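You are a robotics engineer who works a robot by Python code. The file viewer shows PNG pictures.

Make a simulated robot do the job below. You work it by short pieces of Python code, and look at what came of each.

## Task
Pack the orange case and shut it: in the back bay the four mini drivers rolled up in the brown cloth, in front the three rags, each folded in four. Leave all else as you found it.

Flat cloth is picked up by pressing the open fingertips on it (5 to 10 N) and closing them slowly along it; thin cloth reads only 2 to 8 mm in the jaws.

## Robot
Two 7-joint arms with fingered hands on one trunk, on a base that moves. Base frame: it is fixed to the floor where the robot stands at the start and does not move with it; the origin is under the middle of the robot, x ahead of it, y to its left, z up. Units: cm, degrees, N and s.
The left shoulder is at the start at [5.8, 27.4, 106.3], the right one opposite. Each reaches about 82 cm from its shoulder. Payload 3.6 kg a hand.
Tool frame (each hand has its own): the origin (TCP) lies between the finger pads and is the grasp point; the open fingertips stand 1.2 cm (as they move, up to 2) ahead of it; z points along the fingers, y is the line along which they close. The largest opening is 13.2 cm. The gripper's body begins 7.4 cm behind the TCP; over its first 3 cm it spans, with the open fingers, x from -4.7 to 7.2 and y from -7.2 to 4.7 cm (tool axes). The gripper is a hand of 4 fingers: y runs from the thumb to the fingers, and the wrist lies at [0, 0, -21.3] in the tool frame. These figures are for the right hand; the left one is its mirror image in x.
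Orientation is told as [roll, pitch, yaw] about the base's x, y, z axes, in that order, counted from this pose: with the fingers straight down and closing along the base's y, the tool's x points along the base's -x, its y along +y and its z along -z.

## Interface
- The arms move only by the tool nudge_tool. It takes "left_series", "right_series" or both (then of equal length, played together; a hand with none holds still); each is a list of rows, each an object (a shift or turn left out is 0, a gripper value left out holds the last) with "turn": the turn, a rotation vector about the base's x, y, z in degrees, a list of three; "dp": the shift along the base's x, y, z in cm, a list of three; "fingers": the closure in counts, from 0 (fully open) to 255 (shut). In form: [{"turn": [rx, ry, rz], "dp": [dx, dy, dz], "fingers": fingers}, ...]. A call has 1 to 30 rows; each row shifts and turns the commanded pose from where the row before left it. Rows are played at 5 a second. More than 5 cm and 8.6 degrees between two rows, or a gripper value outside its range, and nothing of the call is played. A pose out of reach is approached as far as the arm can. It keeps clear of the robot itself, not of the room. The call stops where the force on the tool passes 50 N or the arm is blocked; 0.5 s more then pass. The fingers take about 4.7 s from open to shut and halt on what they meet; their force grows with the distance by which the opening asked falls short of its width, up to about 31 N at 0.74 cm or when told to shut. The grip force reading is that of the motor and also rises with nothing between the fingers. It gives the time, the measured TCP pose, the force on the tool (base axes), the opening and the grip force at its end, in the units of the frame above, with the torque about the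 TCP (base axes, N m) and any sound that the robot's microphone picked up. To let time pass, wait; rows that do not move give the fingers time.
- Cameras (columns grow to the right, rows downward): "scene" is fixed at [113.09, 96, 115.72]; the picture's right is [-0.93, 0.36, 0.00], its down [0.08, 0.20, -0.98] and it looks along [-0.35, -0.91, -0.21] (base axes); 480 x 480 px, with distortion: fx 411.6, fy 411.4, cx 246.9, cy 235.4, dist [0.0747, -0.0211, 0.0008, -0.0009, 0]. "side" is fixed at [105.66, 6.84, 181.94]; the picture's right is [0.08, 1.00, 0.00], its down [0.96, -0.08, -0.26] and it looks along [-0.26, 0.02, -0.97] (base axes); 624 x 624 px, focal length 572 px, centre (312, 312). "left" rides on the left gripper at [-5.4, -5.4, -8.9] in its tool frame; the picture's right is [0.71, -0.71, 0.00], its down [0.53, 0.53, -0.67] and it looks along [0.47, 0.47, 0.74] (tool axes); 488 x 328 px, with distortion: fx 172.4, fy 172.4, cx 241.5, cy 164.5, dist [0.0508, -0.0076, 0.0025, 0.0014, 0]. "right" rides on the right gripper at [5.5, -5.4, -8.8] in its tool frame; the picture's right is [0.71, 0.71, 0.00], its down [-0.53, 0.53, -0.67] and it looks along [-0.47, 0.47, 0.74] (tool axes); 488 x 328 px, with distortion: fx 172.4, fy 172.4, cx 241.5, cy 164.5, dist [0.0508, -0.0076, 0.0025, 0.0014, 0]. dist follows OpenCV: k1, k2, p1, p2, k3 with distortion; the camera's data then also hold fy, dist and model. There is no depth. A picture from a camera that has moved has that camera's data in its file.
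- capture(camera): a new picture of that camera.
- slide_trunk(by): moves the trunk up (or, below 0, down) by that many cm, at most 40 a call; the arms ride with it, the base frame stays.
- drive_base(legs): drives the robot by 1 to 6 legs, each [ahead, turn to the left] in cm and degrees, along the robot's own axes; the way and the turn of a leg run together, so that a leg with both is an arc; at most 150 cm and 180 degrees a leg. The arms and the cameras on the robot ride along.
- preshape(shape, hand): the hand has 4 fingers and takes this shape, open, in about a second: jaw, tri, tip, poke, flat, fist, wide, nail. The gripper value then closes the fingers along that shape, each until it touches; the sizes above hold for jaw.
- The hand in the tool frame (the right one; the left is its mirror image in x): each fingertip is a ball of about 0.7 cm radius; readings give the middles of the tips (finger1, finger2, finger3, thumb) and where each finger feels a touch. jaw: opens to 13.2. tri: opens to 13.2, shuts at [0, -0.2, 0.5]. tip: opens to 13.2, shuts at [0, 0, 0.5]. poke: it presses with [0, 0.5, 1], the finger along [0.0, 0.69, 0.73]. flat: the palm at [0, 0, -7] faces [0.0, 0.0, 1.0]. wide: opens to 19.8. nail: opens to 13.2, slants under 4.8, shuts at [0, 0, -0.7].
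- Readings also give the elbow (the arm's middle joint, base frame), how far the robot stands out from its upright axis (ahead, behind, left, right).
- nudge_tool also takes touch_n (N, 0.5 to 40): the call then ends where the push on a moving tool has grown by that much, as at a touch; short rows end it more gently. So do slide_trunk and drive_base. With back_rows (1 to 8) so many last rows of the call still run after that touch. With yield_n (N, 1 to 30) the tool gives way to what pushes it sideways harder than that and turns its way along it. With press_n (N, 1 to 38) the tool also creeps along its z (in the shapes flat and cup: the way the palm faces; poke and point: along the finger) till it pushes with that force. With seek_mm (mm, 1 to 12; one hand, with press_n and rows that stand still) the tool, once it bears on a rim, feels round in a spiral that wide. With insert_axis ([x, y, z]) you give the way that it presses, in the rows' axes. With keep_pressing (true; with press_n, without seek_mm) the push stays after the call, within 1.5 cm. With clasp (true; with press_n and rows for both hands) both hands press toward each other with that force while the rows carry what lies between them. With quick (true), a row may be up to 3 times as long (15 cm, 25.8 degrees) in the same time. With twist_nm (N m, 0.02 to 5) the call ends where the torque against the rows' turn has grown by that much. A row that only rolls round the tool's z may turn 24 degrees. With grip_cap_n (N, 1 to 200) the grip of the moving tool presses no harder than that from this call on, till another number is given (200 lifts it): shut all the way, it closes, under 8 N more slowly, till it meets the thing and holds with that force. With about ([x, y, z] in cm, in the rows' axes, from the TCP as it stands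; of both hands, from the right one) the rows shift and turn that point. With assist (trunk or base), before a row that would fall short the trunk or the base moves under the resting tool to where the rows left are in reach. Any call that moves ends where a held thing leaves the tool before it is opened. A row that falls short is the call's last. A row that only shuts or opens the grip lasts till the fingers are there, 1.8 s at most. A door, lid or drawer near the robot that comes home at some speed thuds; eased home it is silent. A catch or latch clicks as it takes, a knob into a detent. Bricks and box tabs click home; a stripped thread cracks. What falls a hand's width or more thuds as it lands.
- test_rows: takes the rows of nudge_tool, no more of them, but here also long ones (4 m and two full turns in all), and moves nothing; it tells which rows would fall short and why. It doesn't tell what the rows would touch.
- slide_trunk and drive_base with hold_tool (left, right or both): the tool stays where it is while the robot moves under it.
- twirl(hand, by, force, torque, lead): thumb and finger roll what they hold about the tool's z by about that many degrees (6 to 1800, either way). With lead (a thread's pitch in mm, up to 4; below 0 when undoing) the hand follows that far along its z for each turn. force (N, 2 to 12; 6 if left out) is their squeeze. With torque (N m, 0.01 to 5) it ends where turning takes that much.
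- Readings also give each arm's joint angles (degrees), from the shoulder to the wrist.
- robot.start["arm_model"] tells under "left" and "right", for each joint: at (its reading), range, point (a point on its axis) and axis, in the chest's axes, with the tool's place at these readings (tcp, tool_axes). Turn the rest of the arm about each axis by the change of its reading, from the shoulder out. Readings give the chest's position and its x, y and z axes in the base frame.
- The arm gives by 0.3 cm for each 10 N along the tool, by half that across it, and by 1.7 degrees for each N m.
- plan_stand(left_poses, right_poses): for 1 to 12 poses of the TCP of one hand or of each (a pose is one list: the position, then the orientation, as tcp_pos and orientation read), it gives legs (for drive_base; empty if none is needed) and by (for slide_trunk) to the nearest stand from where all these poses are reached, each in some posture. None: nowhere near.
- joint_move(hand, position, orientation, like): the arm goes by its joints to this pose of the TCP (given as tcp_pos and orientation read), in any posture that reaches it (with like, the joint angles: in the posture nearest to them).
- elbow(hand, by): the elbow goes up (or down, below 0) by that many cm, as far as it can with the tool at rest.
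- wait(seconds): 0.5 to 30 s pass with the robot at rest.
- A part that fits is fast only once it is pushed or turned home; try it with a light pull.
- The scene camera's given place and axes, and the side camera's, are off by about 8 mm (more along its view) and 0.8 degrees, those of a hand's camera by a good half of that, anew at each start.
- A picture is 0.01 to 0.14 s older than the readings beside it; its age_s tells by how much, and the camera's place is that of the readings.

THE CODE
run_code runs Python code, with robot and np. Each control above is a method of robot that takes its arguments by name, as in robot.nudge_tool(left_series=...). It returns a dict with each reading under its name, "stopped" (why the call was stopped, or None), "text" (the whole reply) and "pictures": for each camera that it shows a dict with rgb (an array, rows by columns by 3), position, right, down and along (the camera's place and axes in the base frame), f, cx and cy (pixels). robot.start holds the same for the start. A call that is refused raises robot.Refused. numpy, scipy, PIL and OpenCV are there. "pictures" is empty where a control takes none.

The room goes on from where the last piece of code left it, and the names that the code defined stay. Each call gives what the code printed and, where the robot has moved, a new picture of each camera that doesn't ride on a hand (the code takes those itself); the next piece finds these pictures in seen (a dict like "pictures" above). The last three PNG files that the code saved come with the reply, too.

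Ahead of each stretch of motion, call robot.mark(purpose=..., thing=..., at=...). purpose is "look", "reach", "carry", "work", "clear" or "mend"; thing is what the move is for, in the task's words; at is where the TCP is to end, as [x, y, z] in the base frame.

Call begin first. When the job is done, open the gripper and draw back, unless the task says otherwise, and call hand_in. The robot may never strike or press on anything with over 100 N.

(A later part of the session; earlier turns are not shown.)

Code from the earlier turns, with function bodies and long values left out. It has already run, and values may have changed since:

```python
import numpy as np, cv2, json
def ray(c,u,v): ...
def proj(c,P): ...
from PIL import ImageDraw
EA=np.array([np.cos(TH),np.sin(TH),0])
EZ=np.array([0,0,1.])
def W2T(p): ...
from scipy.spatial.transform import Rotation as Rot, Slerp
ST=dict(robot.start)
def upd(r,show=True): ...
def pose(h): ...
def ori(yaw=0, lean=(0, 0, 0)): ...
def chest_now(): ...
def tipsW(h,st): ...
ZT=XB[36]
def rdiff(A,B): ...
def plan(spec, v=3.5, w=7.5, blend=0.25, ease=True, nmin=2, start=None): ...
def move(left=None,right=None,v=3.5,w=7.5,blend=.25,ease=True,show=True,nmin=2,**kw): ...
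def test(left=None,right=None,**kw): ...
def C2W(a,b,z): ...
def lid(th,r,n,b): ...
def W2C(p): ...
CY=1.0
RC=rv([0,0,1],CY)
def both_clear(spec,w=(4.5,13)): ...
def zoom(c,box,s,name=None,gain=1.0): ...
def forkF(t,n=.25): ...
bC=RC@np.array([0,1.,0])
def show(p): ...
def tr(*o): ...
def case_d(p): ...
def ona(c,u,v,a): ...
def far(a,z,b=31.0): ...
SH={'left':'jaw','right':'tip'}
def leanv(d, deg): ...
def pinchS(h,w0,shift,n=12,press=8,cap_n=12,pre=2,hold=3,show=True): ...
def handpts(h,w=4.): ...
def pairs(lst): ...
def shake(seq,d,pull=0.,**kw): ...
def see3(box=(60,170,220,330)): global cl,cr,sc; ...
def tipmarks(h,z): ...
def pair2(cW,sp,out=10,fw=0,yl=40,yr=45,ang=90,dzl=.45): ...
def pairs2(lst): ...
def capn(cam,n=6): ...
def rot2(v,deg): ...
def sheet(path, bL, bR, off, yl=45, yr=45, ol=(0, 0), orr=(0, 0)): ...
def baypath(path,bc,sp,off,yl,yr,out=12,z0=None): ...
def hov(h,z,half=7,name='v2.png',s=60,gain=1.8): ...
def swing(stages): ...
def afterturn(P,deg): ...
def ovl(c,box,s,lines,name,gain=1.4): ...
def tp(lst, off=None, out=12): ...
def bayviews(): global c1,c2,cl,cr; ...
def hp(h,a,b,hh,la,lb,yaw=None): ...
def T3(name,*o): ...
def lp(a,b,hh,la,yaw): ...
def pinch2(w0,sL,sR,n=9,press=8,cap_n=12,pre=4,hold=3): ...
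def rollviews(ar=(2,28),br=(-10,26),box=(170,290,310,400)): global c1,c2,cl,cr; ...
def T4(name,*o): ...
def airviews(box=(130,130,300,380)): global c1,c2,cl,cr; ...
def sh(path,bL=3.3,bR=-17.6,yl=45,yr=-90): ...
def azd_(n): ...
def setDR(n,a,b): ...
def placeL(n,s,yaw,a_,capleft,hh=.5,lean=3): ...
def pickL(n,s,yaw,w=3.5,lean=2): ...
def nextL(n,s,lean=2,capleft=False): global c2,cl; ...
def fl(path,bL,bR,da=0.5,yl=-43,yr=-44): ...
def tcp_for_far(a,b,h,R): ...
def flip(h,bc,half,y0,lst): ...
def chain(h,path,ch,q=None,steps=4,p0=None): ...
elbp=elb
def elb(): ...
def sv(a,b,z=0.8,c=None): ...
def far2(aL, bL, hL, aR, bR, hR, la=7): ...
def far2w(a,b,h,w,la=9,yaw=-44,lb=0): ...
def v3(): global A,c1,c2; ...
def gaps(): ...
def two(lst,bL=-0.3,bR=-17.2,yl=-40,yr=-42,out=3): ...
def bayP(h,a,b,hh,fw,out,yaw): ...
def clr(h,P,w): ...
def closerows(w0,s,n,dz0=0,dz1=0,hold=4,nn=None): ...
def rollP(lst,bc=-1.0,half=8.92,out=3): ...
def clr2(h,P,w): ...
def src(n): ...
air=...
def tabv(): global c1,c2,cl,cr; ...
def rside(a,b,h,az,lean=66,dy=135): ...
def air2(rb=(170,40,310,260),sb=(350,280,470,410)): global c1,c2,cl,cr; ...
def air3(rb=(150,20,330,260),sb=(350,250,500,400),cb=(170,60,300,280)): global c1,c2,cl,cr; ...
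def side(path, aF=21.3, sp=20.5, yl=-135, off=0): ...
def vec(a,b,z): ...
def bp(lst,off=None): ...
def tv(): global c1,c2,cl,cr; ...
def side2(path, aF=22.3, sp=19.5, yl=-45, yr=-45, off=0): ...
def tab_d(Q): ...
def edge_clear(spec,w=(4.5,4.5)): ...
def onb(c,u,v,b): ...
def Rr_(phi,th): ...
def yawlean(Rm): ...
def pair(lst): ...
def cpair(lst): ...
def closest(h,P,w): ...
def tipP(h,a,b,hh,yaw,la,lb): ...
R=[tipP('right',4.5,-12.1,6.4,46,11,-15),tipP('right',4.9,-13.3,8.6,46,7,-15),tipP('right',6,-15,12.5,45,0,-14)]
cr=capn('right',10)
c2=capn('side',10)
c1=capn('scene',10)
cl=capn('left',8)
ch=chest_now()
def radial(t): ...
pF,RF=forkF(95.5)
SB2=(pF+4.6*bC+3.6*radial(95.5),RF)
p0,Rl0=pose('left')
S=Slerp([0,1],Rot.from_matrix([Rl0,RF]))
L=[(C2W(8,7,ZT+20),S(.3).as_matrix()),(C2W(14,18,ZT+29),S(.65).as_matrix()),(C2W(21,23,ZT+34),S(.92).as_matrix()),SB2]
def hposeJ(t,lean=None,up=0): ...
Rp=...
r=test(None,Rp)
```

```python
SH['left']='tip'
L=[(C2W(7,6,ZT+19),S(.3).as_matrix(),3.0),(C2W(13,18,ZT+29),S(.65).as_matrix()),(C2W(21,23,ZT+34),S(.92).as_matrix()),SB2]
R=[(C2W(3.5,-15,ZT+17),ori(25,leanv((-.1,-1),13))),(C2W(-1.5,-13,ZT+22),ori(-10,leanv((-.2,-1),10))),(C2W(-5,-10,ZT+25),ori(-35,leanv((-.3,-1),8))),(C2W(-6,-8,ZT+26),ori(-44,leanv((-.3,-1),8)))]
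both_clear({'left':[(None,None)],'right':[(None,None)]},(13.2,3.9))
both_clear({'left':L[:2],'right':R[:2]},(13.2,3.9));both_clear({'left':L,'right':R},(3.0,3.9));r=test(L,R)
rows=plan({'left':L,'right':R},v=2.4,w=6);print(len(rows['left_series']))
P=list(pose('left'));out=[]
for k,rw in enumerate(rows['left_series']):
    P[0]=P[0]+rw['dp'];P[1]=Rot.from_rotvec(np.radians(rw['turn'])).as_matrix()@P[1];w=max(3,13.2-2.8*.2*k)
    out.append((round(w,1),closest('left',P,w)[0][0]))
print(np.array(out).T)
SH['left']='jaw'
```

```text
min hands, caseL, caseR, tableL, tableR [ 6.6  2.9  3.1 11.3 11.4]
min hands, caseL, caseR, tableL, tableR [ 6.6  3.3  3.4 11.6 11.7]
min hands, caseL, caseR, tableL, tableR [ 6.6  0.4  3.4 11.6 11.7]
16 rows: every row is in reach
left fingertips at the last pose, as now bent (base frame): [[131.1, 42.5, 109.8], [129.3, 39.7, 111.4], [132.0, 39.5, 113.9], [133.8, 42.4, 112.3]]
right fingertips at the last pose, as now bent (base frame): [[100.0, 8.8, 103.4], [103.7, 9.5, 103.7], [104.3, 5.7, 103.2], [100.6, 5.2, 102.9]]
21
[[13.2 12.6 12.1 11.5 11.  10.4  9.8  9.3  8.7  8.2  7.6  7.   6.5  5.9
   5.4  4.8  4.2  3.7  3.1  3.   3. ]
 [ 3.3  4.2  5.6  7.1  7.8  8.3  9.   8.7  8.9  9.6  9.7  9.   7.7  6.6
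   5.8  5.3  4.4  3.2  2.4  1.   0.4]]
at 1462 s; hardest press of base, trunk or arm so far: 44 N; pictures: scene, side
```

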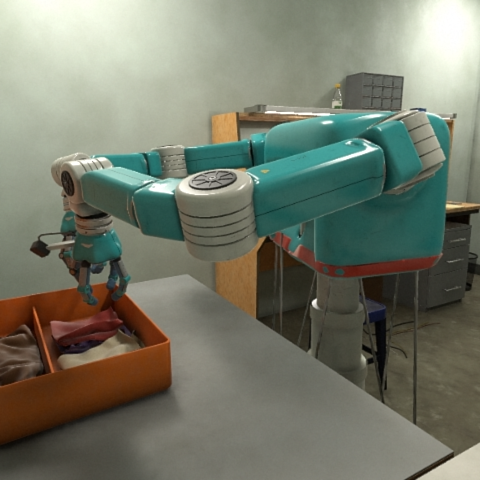

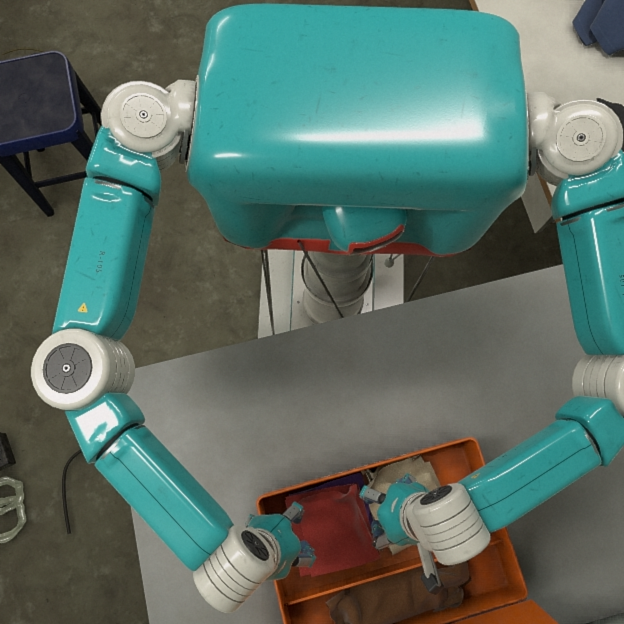

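```python
SH['left']='tip'
for t in(95.5,94,92):
    pF,RF_=forkF(t)
    for d in(1,.5,0):
        P=(pF+d*(4.6*bC+3.6*radial(t)),RF_);print(t,d,closest('left',P,2.8))
SH['left']='jaw'
# lid angle from the hand cameras
cr=capn('right',6);cl=capn('left',6);c2=capn('side',6)
def mk(c,pts,s,name=None,box=None,gain=1.2):
    box=box or (0,0,c['rgb'].shape[1],c['rgb'].shape[0]);I=zoom(c,box,s,None,gain);d=ImageDraw.Draw(I)
    for p in pts:
        if (np.array(p)-c['position'])@c['along']>1:
            u,v=(proj(c,p)[0]+.5-np.array(box[:2]))*s;d.ellipse([u-3,v-3,u+3,v+3],outline=(0,255,0),width=2)
    if name:I.save(name)
    return I
pts=[lid(t,r_,0,b) for t in(93,95.5,98) for r_ in(5,12,25.3) for b in(-18.5,18.5)]
_=mk(cr,pts,2.2,'v1.png');_=mk(c2,pts,5,'v2.png',(440,540,600,624))
```

```text
95.5 1 [(np.float64(0.4), [27.0, 19.4, 33.6], [0.0, 2.1, 0.5, 0.7]), (np.float64(1.1), [31.2, 24.1, 36.7], [0.0, -3.9, -3.2, 1.0])]
95.5 0.5 [(np.float64(0.3), [26.5, 17.2, 31.8], [0.0, 2.1, 0.5, 0.7]), (np.float64(1.4), [30.4, 18.6, 32.5], [0.0, -2.1, 0.5, 0.7])]
95.5 0 [(np.float64(0.6), [25.9, 14.9, 30.0], [0.0, 2.1, 0.5, 0.7]), (np.float64(1.0), [24.4, 22.5, 35.9], [0.0, 0.0, -9.0, 4.6])]
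94 1 [(np.float64(0.9), [26.3, 19.5, 33.6], [0.0, 2.1, 0.5, 0.7]), (np.float64(1.7), [30.5, 24.1, 36.8], [0.0, -3.9, -3.2, 1.0])]
94 0.5 [(np.float64(0.8), [29.7, 18.6, 32.5], [0.0, -2.1, 0.5, 0.7]), (np.float64(0.9), [25.8, 17.2, 31.8], [0.0, 2.1, 0.5, 0.7])]
94 0 [(np.float64(0.5), [29.2, 16.3, 30.8], [0.0, -2.1, 0.5, 0.7]), (np.float64(0.6), [29.5, 19.6, 33.2], [0.0, -3.9, -3.2, 1.0])]
92 1 [(np.float64(1.7), [25.4, 19.5, 33.6], [0.0, 2.1, 0.5, 0.7]), (np.float64(1.9), [29.3, 20.8, 34.5], [0.0, -2.1, 0.5, 0.7])]
92 0.5 [(np.float64(-0.0), [28.9, 18.5, 32.7], [0.0, -2.1, 0.5, 0.7]), (np.float64(1.8), [25.0, 17.3, 31.8], [0.0, 2.1, 0.5, 0.7])]
92 0 [(np.float64(-0.3), [28.5, 16.3, 30.9], [0.0, -2.1, 0.5, 0.7]), (np.float64(0.1), [28.8, 19.5, 33.4], [0.0, -3.9, -3.2, 1.0])]
at 1462 s; hardest press of base, trunk or arm so far: 44 N; pictures: v1.png, v2.png
```

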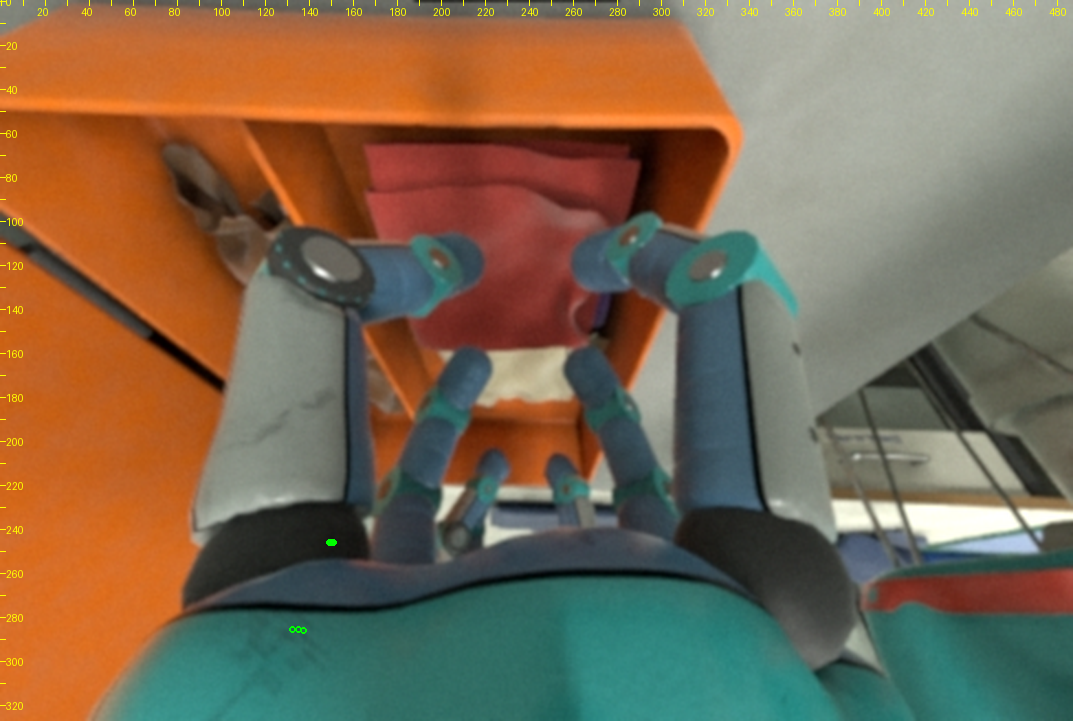

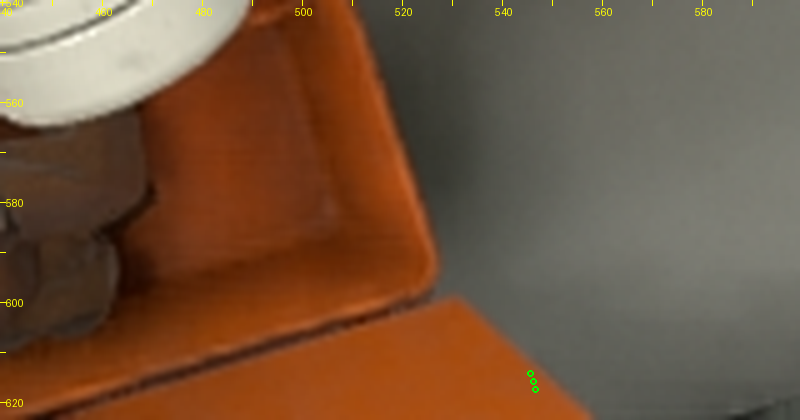

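```python
pF,RF=forkF(94);SB2=(pF+1.35*(4.6*bC+3.6*radial(94)),RF)
L=[(C2W(7,6,ZT+19),S(.3).as_matrix(),3.0),(C2W(13,18,ZT+29),S(.65).as_matrix()),(C2W(21,24,ZT+35),S(.92).as_matrix()),SB2]
SH['left']='tip'
both_clear({'left':L,'right':R},(3.0,3.9));r=test(L,R)
if 'every row' in r['text']:
    robot.mark(purpose='reach',thing='orange case lid',at=SB2[0].round(1).tolist())
    upd(robot.preshape(shape='tip',hand='left'),False)
    move(L,R,v=2.3,w=6)
cl=capn('left',6);c2=capn('side',10);c1=capn('scene',10)
pts=[lid(t,r_,.25,b) for t in(92,95.5,99) for r_,b in((12,18.5),(25.3,18.5),(25.3,8))]
_=mk(cl,pts,2.4,'v1.png');zoom(c2,(245,425,545,624),4.6,'v2.png',1.7);zoom(c1,(0,270,190,420),6.5,'v3.png',1.7)
```

```text
min hands, caseL, caseR, tableL, tableR [ 6.6  1.4  3.4 11.6 11.7]
16 rows: every row is in reach
left fingertips at the last pose, as now bent (base frame): [[130.5, 44.1, 111.1], [128.7, 41.3, 112.7], [131.4, 41.0, 115.2], [133.3, 43.8, 113.7]]
right fingertips at the last pose, as now bent (base frame): [[100.0, 8.8, 103.4], [103.7, 9.4, 103.7], [104.3, 5.7, 103.1], [100.6, 5.2, 102.9]]
t=1468.4 stopped=None
 l: T[55.47, 19.81, 113.4] o[-17.0, 51.9, 105.7] F[0.5, 0.5, 2.1] open 2.97 g 0.0 q[68, 58, -27, 62, -83, 72, 43]
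 r: T[21.6, -10.92, 103.88] o[7.2, 3.9, -34.9] F[0.1, 0.5, -0.2] open 3.84 g 0.0 q[95, 40, -68, 99, 102, -87, 18]
elbows [ 22.6  44.1 114.3] [  5.6 -38.4 122.1]
at 1468 s; hardest press of base, trunk or arm so far: 44 N; pictures: scene, side, v1.png, v2.png, v3.png
```

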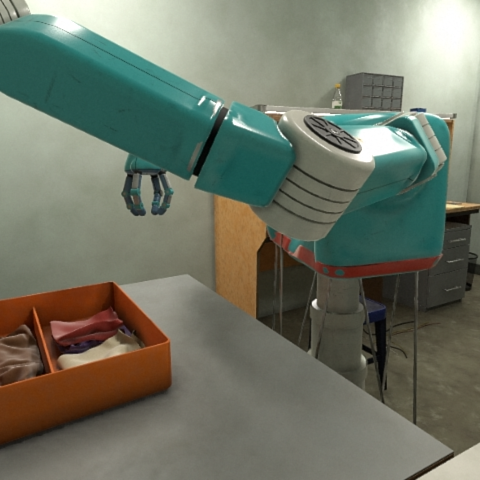

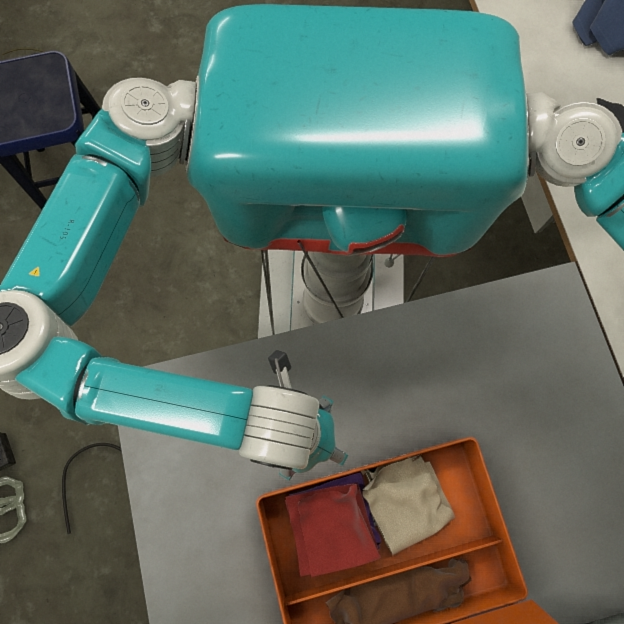

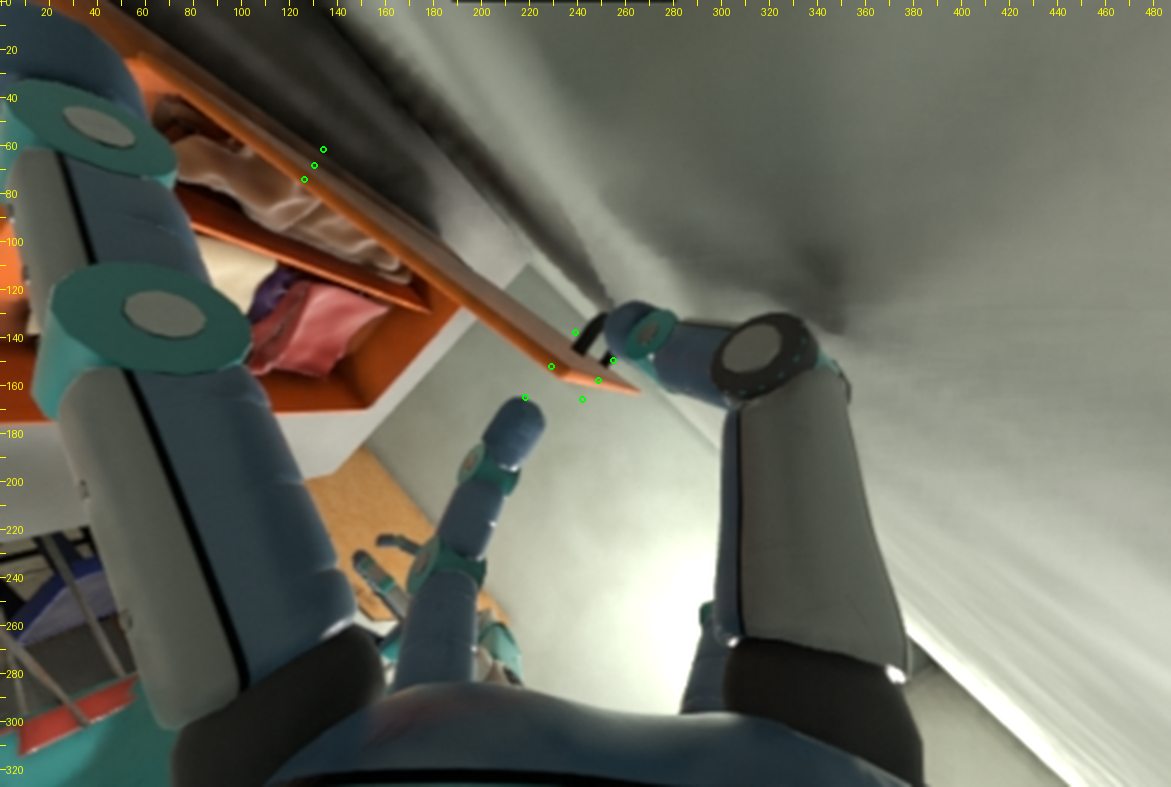

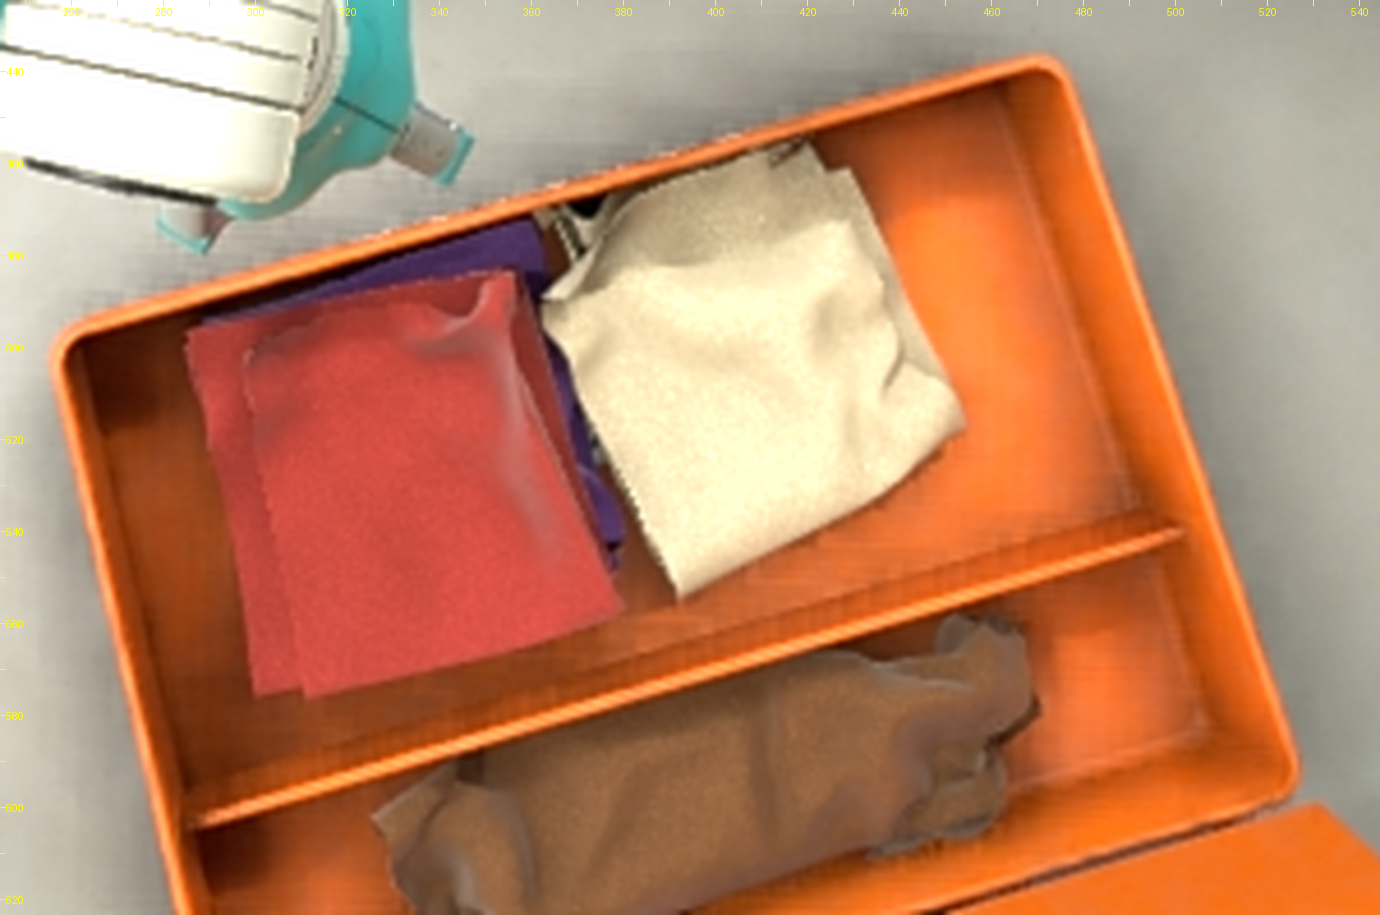

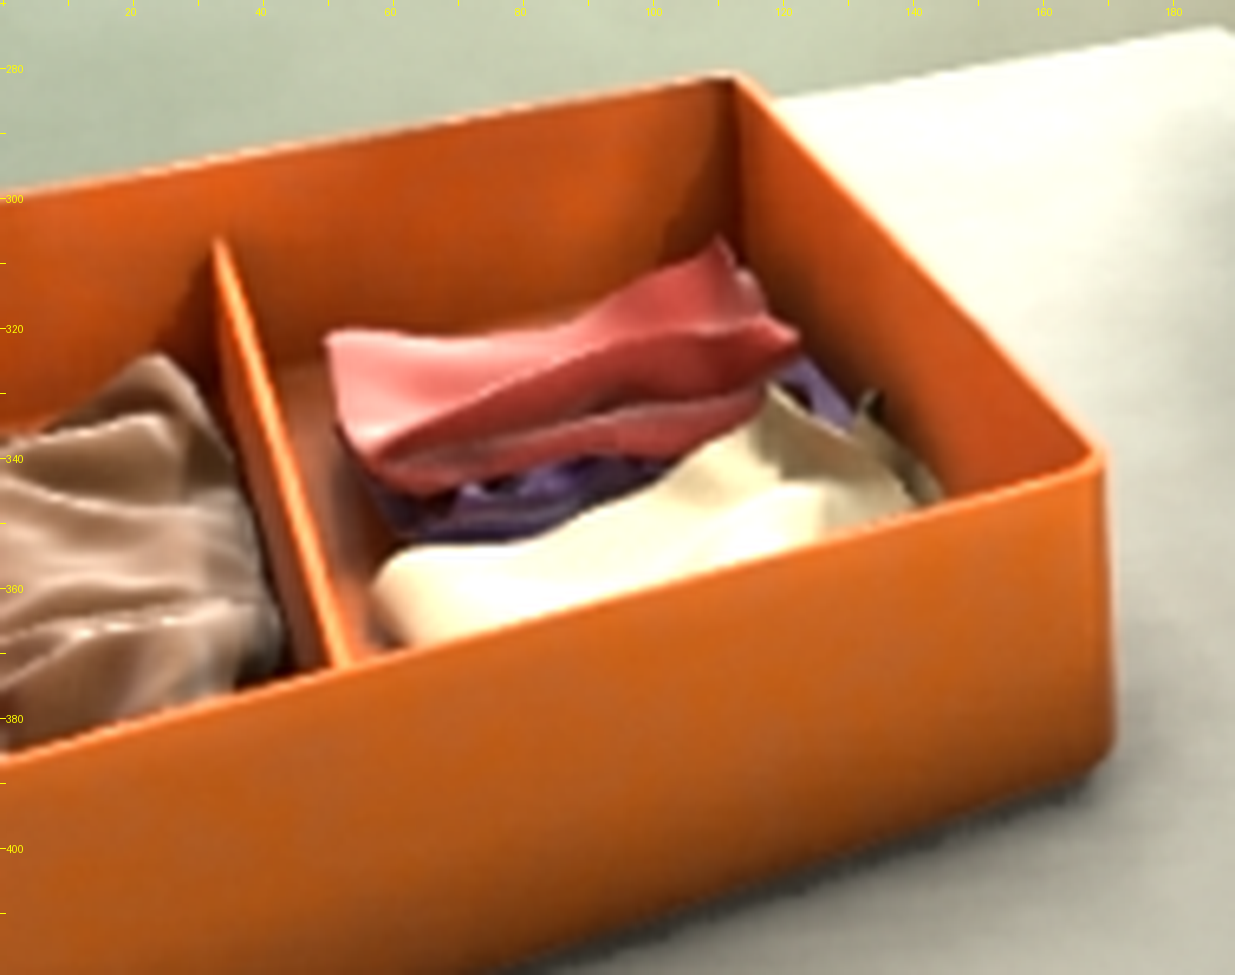

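```python
pF,RF=forkF(94.5)
L=[(pF+.7*(4.6*bC+3.6*radial(94.5)),RF),(pF,RF)]
r=test(L)
robot.mark(purpose='reach',thing='orange case lid',at=pF.round(1).tolist())
if 'every row' in r['text']: r=move(L,None,v=1.2,touch_n=3)
cl=capn('left',6);_=mk(cl,[lid(t,r_,.25,b) for t in(92,95.5,99) for r_,b in((12,18.5),(25.3,18.5),(25.3,8))],2.4,'v1.png')
Lc=[forkF(t) for t in(88,80,72,64,56,48,41,34.5)]
r=test(Lc)
```

```text
5 rows: every row is in reach
left fingertips at the last pose, as now bent (base frame): [[128.6, 43.0, 101.6], [129.0, 35.3, 107.9], [131.9, 31.7, 116.4], [132.8, 37.4, 108.7]]
t=1472.3 stopped=None
 l: T[54.49, 13.7, 108.56] o[-17.0, 52.5, 105.7] F[0.5, 0.4, 2.2] open 2.97 g 0.1 q[64, 53, -31, 70, -88, 63, 50]
 r: T[21.61, -10.91, 103.83] o[7.2, 3.9, -34.9] F[0.1, 0.5, -0.2] open 3.84 g 0.0 q[95, 40, -68, 99, 102, -87, 18]
elbows [ 22.7  42.7 111.3] [  5.6 -38.3 122.1]
9 rows: every row is in reach
left fingertips at the last pose, as now bent (base frame): [[114.5, 41.4, 95.9], [109.4, 33.0, 97.4], [106.2, 26.2, 103.4], [112.6, 32.7, 100.4]]
at 1472 s; hardest press of base, trunk or arm so far: 44 N; pictures: scene, side, v1.png
```

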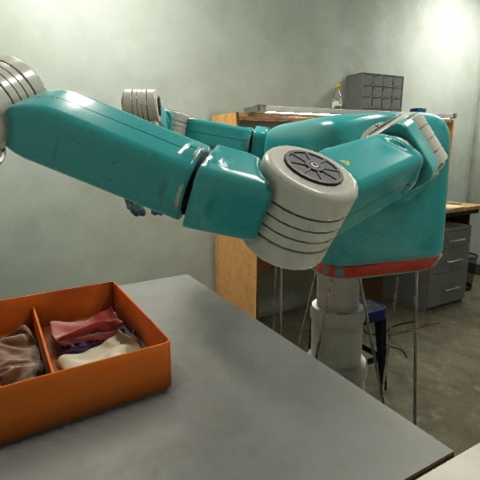

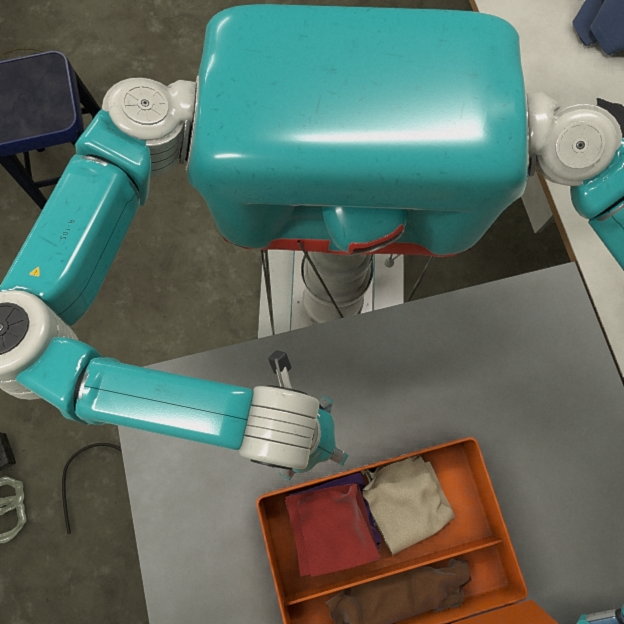

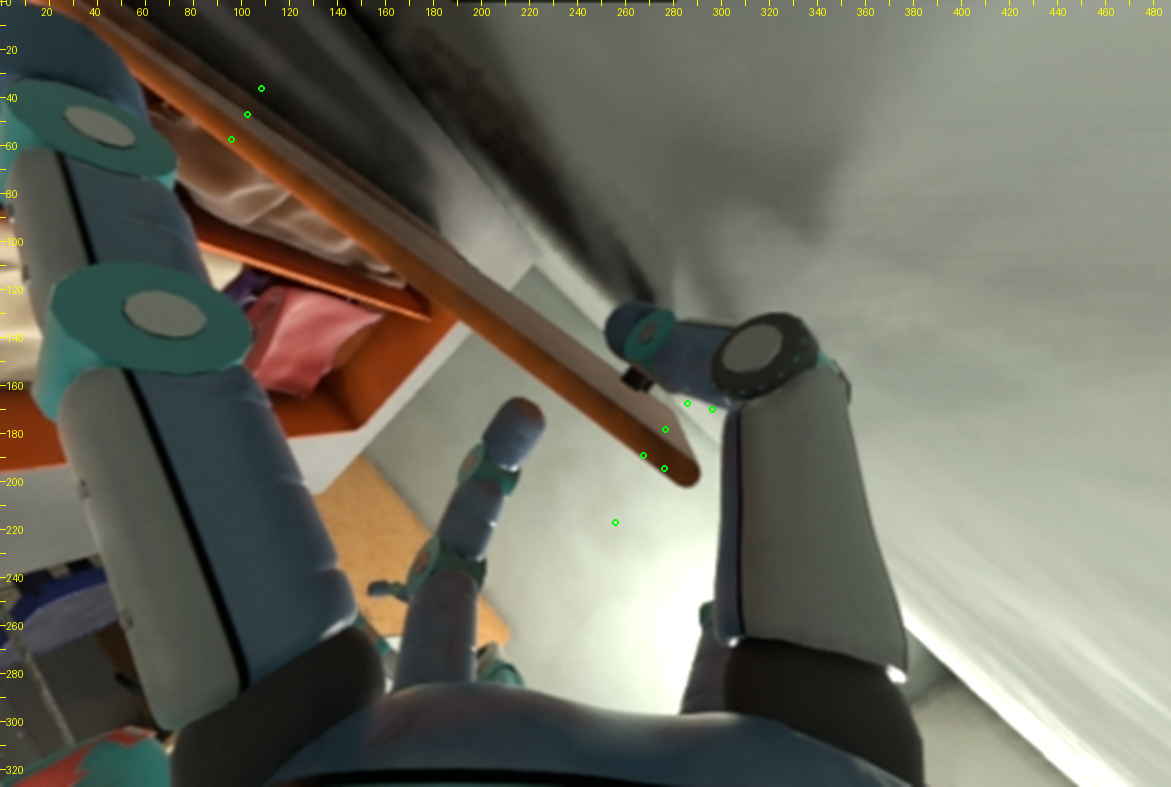

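```python
robot.mark(purpose='work',thing='orange case lid',at=Lc[-1][0].round(1).tolist())
r=move(Lc,None,v=1.2,w=4)
print(r.get('left_touch'),r.get('sound'))
LIDTH=31
cr=capn('right',8);cl=capn('left',5);c2=capn('side',8);c1=capn('scene',8)
pts=[lid(31,21.8,3.8,b) for b in(-5,-2.5,0,2.5,5)]+[lid(31,25.3,.3,b) for b in(-18.5,0,18.5)]
_=mk(cr,pts,2.4,'v1.png');_=mk(c2,pts,4.5,'v2.png',(245,425,545,624),1.5);_=mk(c1,pts,5,'v3.png',(0,160,200,400),1.5)
```

```text
t=1477.6 stopped=None
 l: T[34.26, 13.41, 99.19] o[-47.8, 23.7, 60.8] F[-0.1, 0.7, 0.9] open 2.83 g 0.0 q[36, 70, -31, 127, -114, 50, 49]
 r: T[21.6, -10.9, 103.84] o[7.2, 3.9, -34.9] F[0.1, 0.5, -0.2] open 3.84 g 0.1 q[95, 40, -68, 99, 102, -87, 18]
  left_touch: [None, [-0.04, 1.74, 0.46], None, None]
elbows [ 14.   53.9 107.6] [  5.6 -38.3 122.1]
[None, [-0.04, 1.74, 0.46], None, None] None
at 1478 s; hardest press of base, trunk or arm so far: 44 N; pictures: scene, side, v1.png, v2.png, v3.png
```

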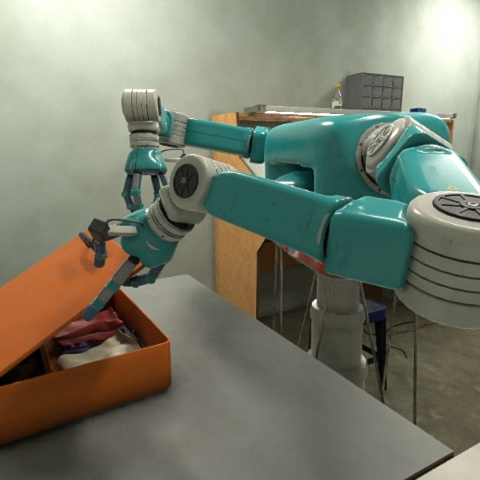

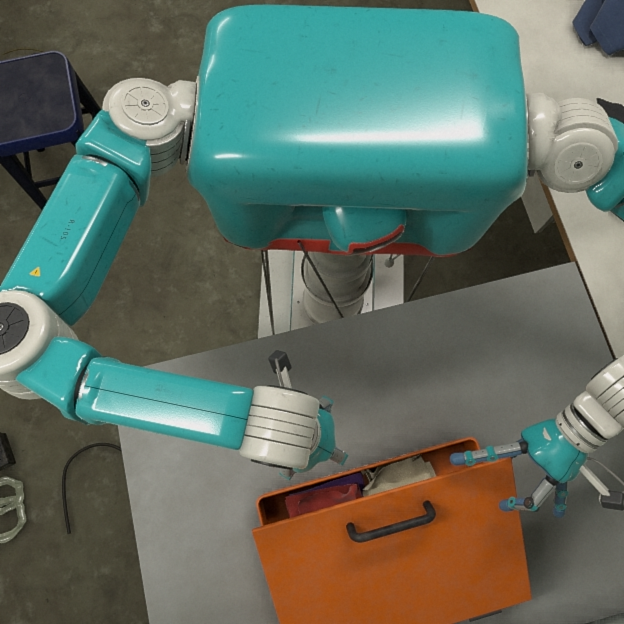

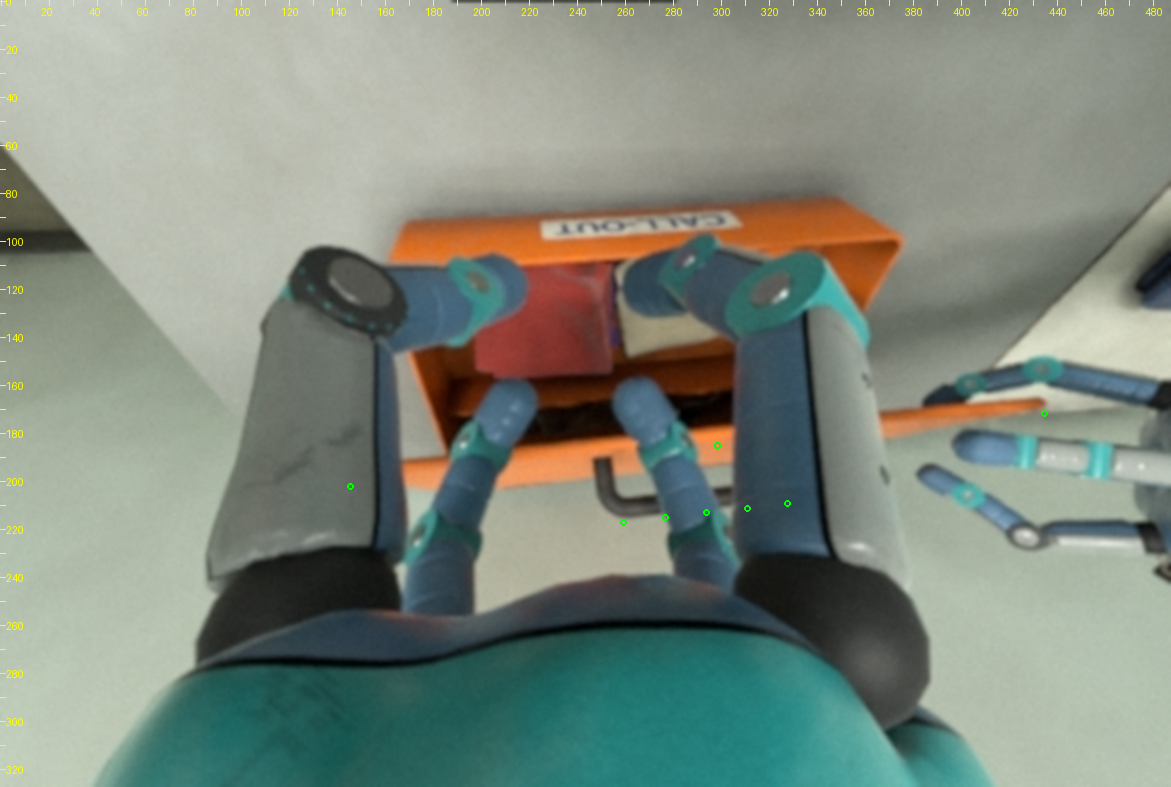

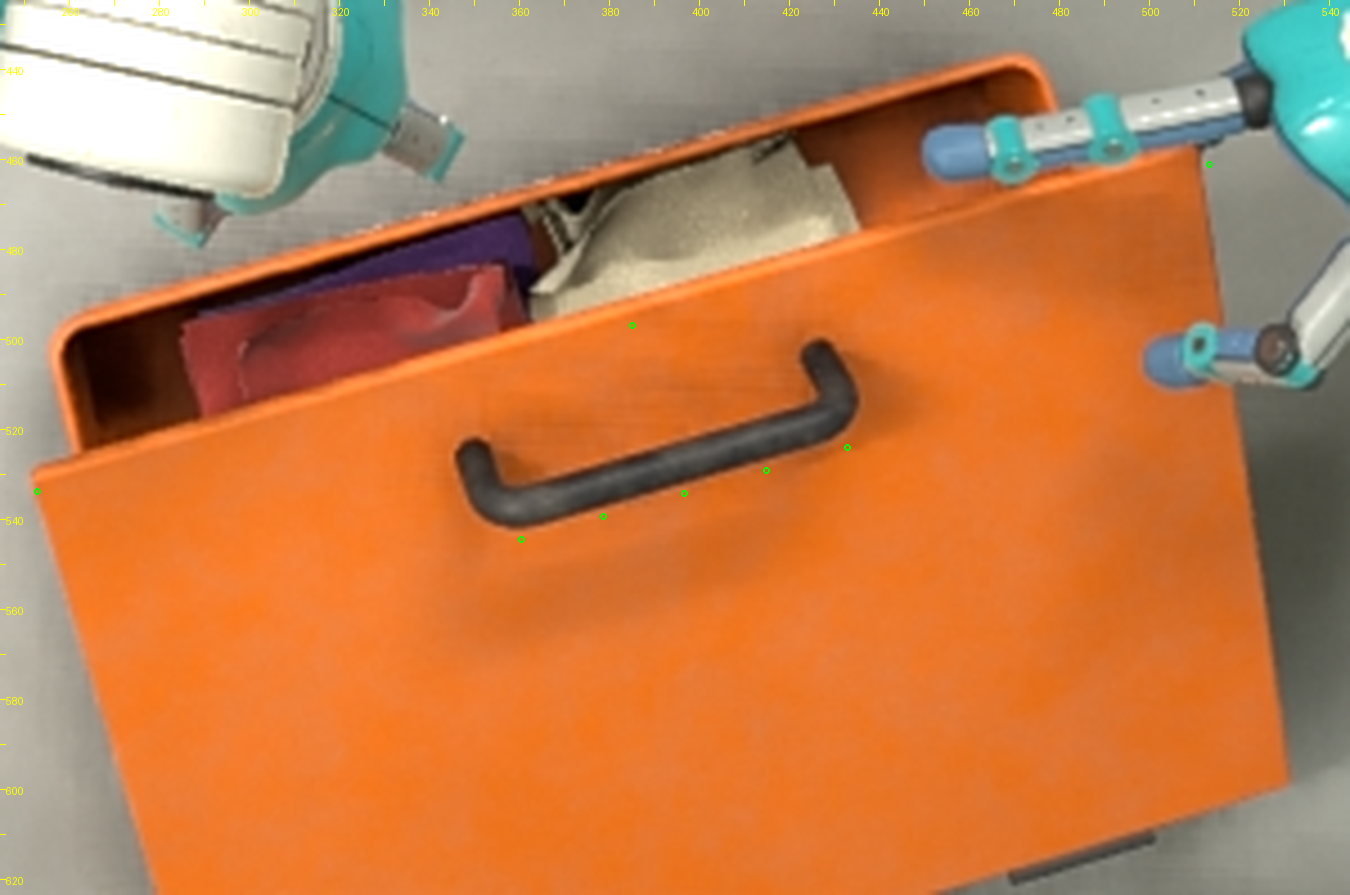

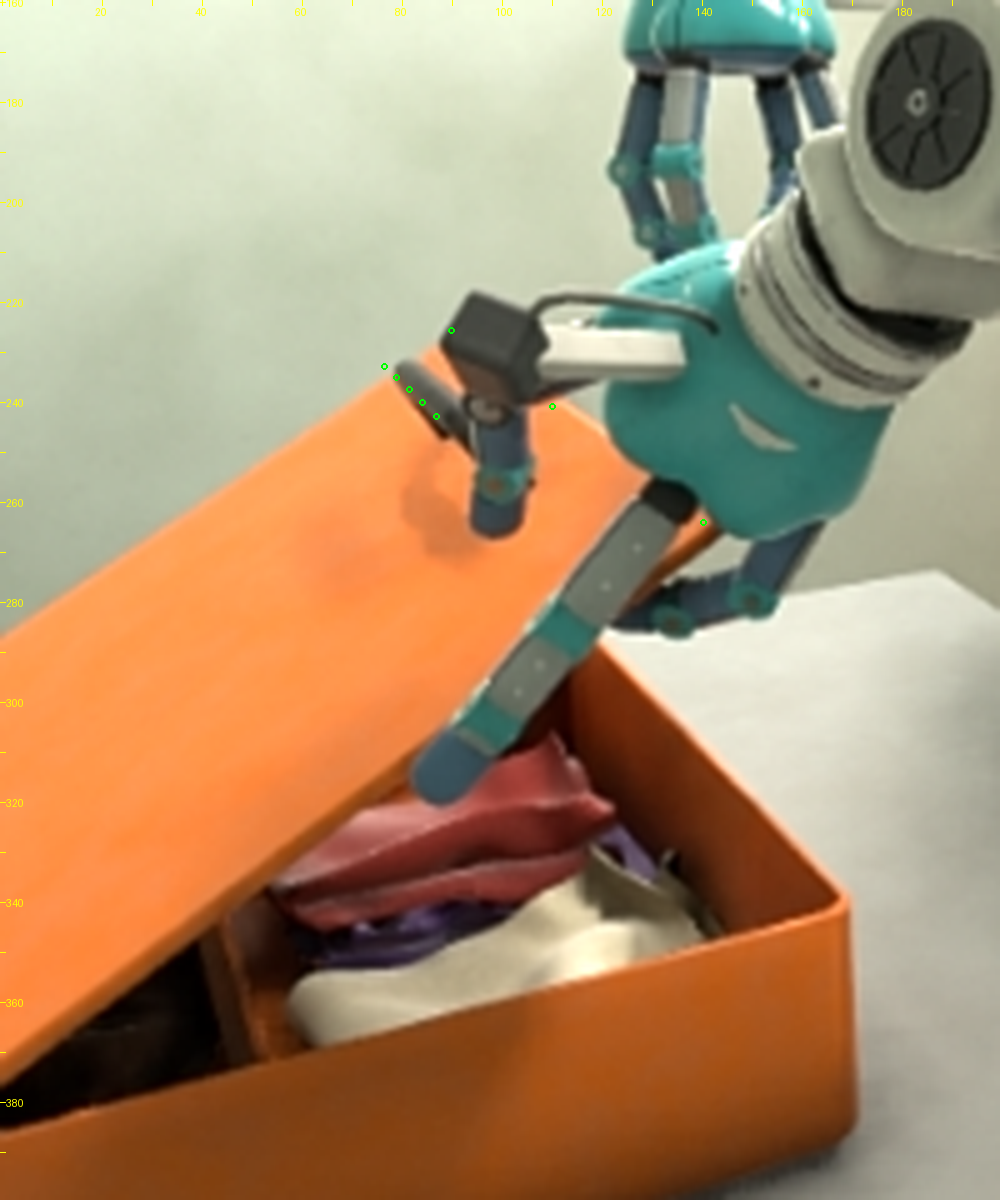

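```python
T3('bar right bend',(c2,356,536.5),(cr,254,209.5),(c1,80.5,233.5))
T3('lid front left',(c2,510.5,457.5),(cr,434,168))
T3('lid front right',(c2,252.5,529),(c1,88,228.5))
# bar centre line: side camera line with the right camera line
def plane(c,p1,p2):
    d1=ray(c,*p1);d2=ray(c,*p2);d1=d1[1] if isinstance(d1,tuple) else d1;d2=d2[1] if isinstance(d2,tuple) else d2
    n=np.cross(d1,d2);n/=np.linalg.norm(n);return n,n@np.array(c['position'])
n1,e1=plane(c2,(365,536),(422,520));n2,e2=plane(cr,(262,211),(302,206.5))
bar=np.linalg.solve(np.array([n1,n2,bC]),[e1,e2,bC@C2W(0,0,0)]);print('bar',W2C(bar).round(2),'model 29.7',W2C(lid(29.7,21.8,3.8,0)).round(2))
```

```text
bar right bend [  7.63  -5.48 100.27] h 21.92 [0.24, 0.26, 0.26]
lid front left [ 3.28 18.35 99.31] h 20.96 [0.07, 0.07]
lid front right [  3.7  -18.57  98.89] h 20.54 [0.47, 0.47]
bar [  7.78  -1.25 100.33] model 29.7 [  8.25   0.   100.4 ]
at 1478 s; hardest press of base, trunk or arm so far: 44 N; pictures: none, as the robot has not moved
```

```python
def hJ(t,up=0,lean=None,da=0):
    lean=np.interp(t,[2,30],[2,4]) if lean is None else lean
    Rm=ori(-45+CY,leanv((-1,0),lean));return (lid(t,21.8,3.8,0.0)+(-.45+da)*EA-.05*EZ+(0.5-up)*Rm[:,2],Rm)
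LIDTH=29.7
R=[(C2W(1,-3.5,ZT+26.8),ori(-44,leanv((-1,-.6),6)),4.3),hJ(29.7,3.2)]
for q,e1,e2,_ in chain('right',R+[hJ(29.7),hJ(15),hJ(2)],chest_now(),p0=pose('right')): print(q.round(0),round(e1,1),round(e2,1),elbp('right',q,ch))
both_clear({'right':R},(2.9,4.3));print(closest('right',hJ(29.7),4.3));r=test(None,R+[hJ(29.7)])
robot.mark(purpose='reach',thing='orange case lid handle',at=hJ(29.7)[0].round(1).tolist())
if 'every row' in r['text']: move(None,R,v=2.0,w=5)
cr=capn('right',8);c2=capn('side',6);c1=capn('scene',8)
pts=[C2W(7.8,b,100.35) for b in(-5,-2.5,0,2.5,5)]
_=mk(cr,pts,4,'v1.png',(120,40,380,240));_=mk(c1,pts+list(tipsW('right',ST)),8,'v2.png',(30,170,150,280),1.4)
```

```text
[101.  25. -72.  77.  98. -89.  12.] 0.0 0.0 [  9. -30.  45.]
[105.   5. -74.  40.  97. -91.  -6.] 0.0 0.0 [ 10. -19.  44.]
[103.   4. -76.  40.  95. -88.  -5.] 0.0 0.0 [ 10. -19.  42.]
[ 97.   9. -78.  56.  93. -85.   4.] 0.0 0.0 [ 10. -23.  40.]
[ 93.   9. -81.  60.  91. -81.   7.] 0.0 0.0 [ 10. -24.  38.]
min hands, caseL, caseR, tableL, tableR [ 6.2 -0.8  2.8 17.1 23.8]
[(np.float64(0.3), [5.9, 2.0, 21.4], [2.8, 0.0, 0.5, 0.7]), (np.float64(0.3), [5.9, -2.0, 21.4], [0.0, -2.8, 0.5, 0.7])]
8 rows: every row is in reach
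right fingertips at the last pose, as now bent (base frame): [[112.2, 19.0, 99.2], [115.8, 19.7, 99.5], [116.5, 16.0, 99.5], [112.8, 15.4, 99.2]]
t=1480.2 stopped=None
 l: T[34.27, 13.41, 99.22] o[-47.8, 23.7, 60.8] F[0.1, 0.7, 1.4] open 2.85 g 0.1 q[36, 70, -31, 127, -114, 50, 49]
 r: T[35.05, -2.58, 103.02] o[2.8, -2.9, -35.0] F[-0.1, 0.6, -0.3] open 4.16 g 0.1 q[105, 5, -74, 40, 96, -91, -5]
  left_touch: [None, [0.03, 1.62, 0.46], None, None]
elbows [ 14.   53.9 107.6] [  9.9 -19.1 121.8]
at 1480 s; hardest press of base, trunk or arm so far: 44 N; pictures: scene, side, v1.png, v2.png
```

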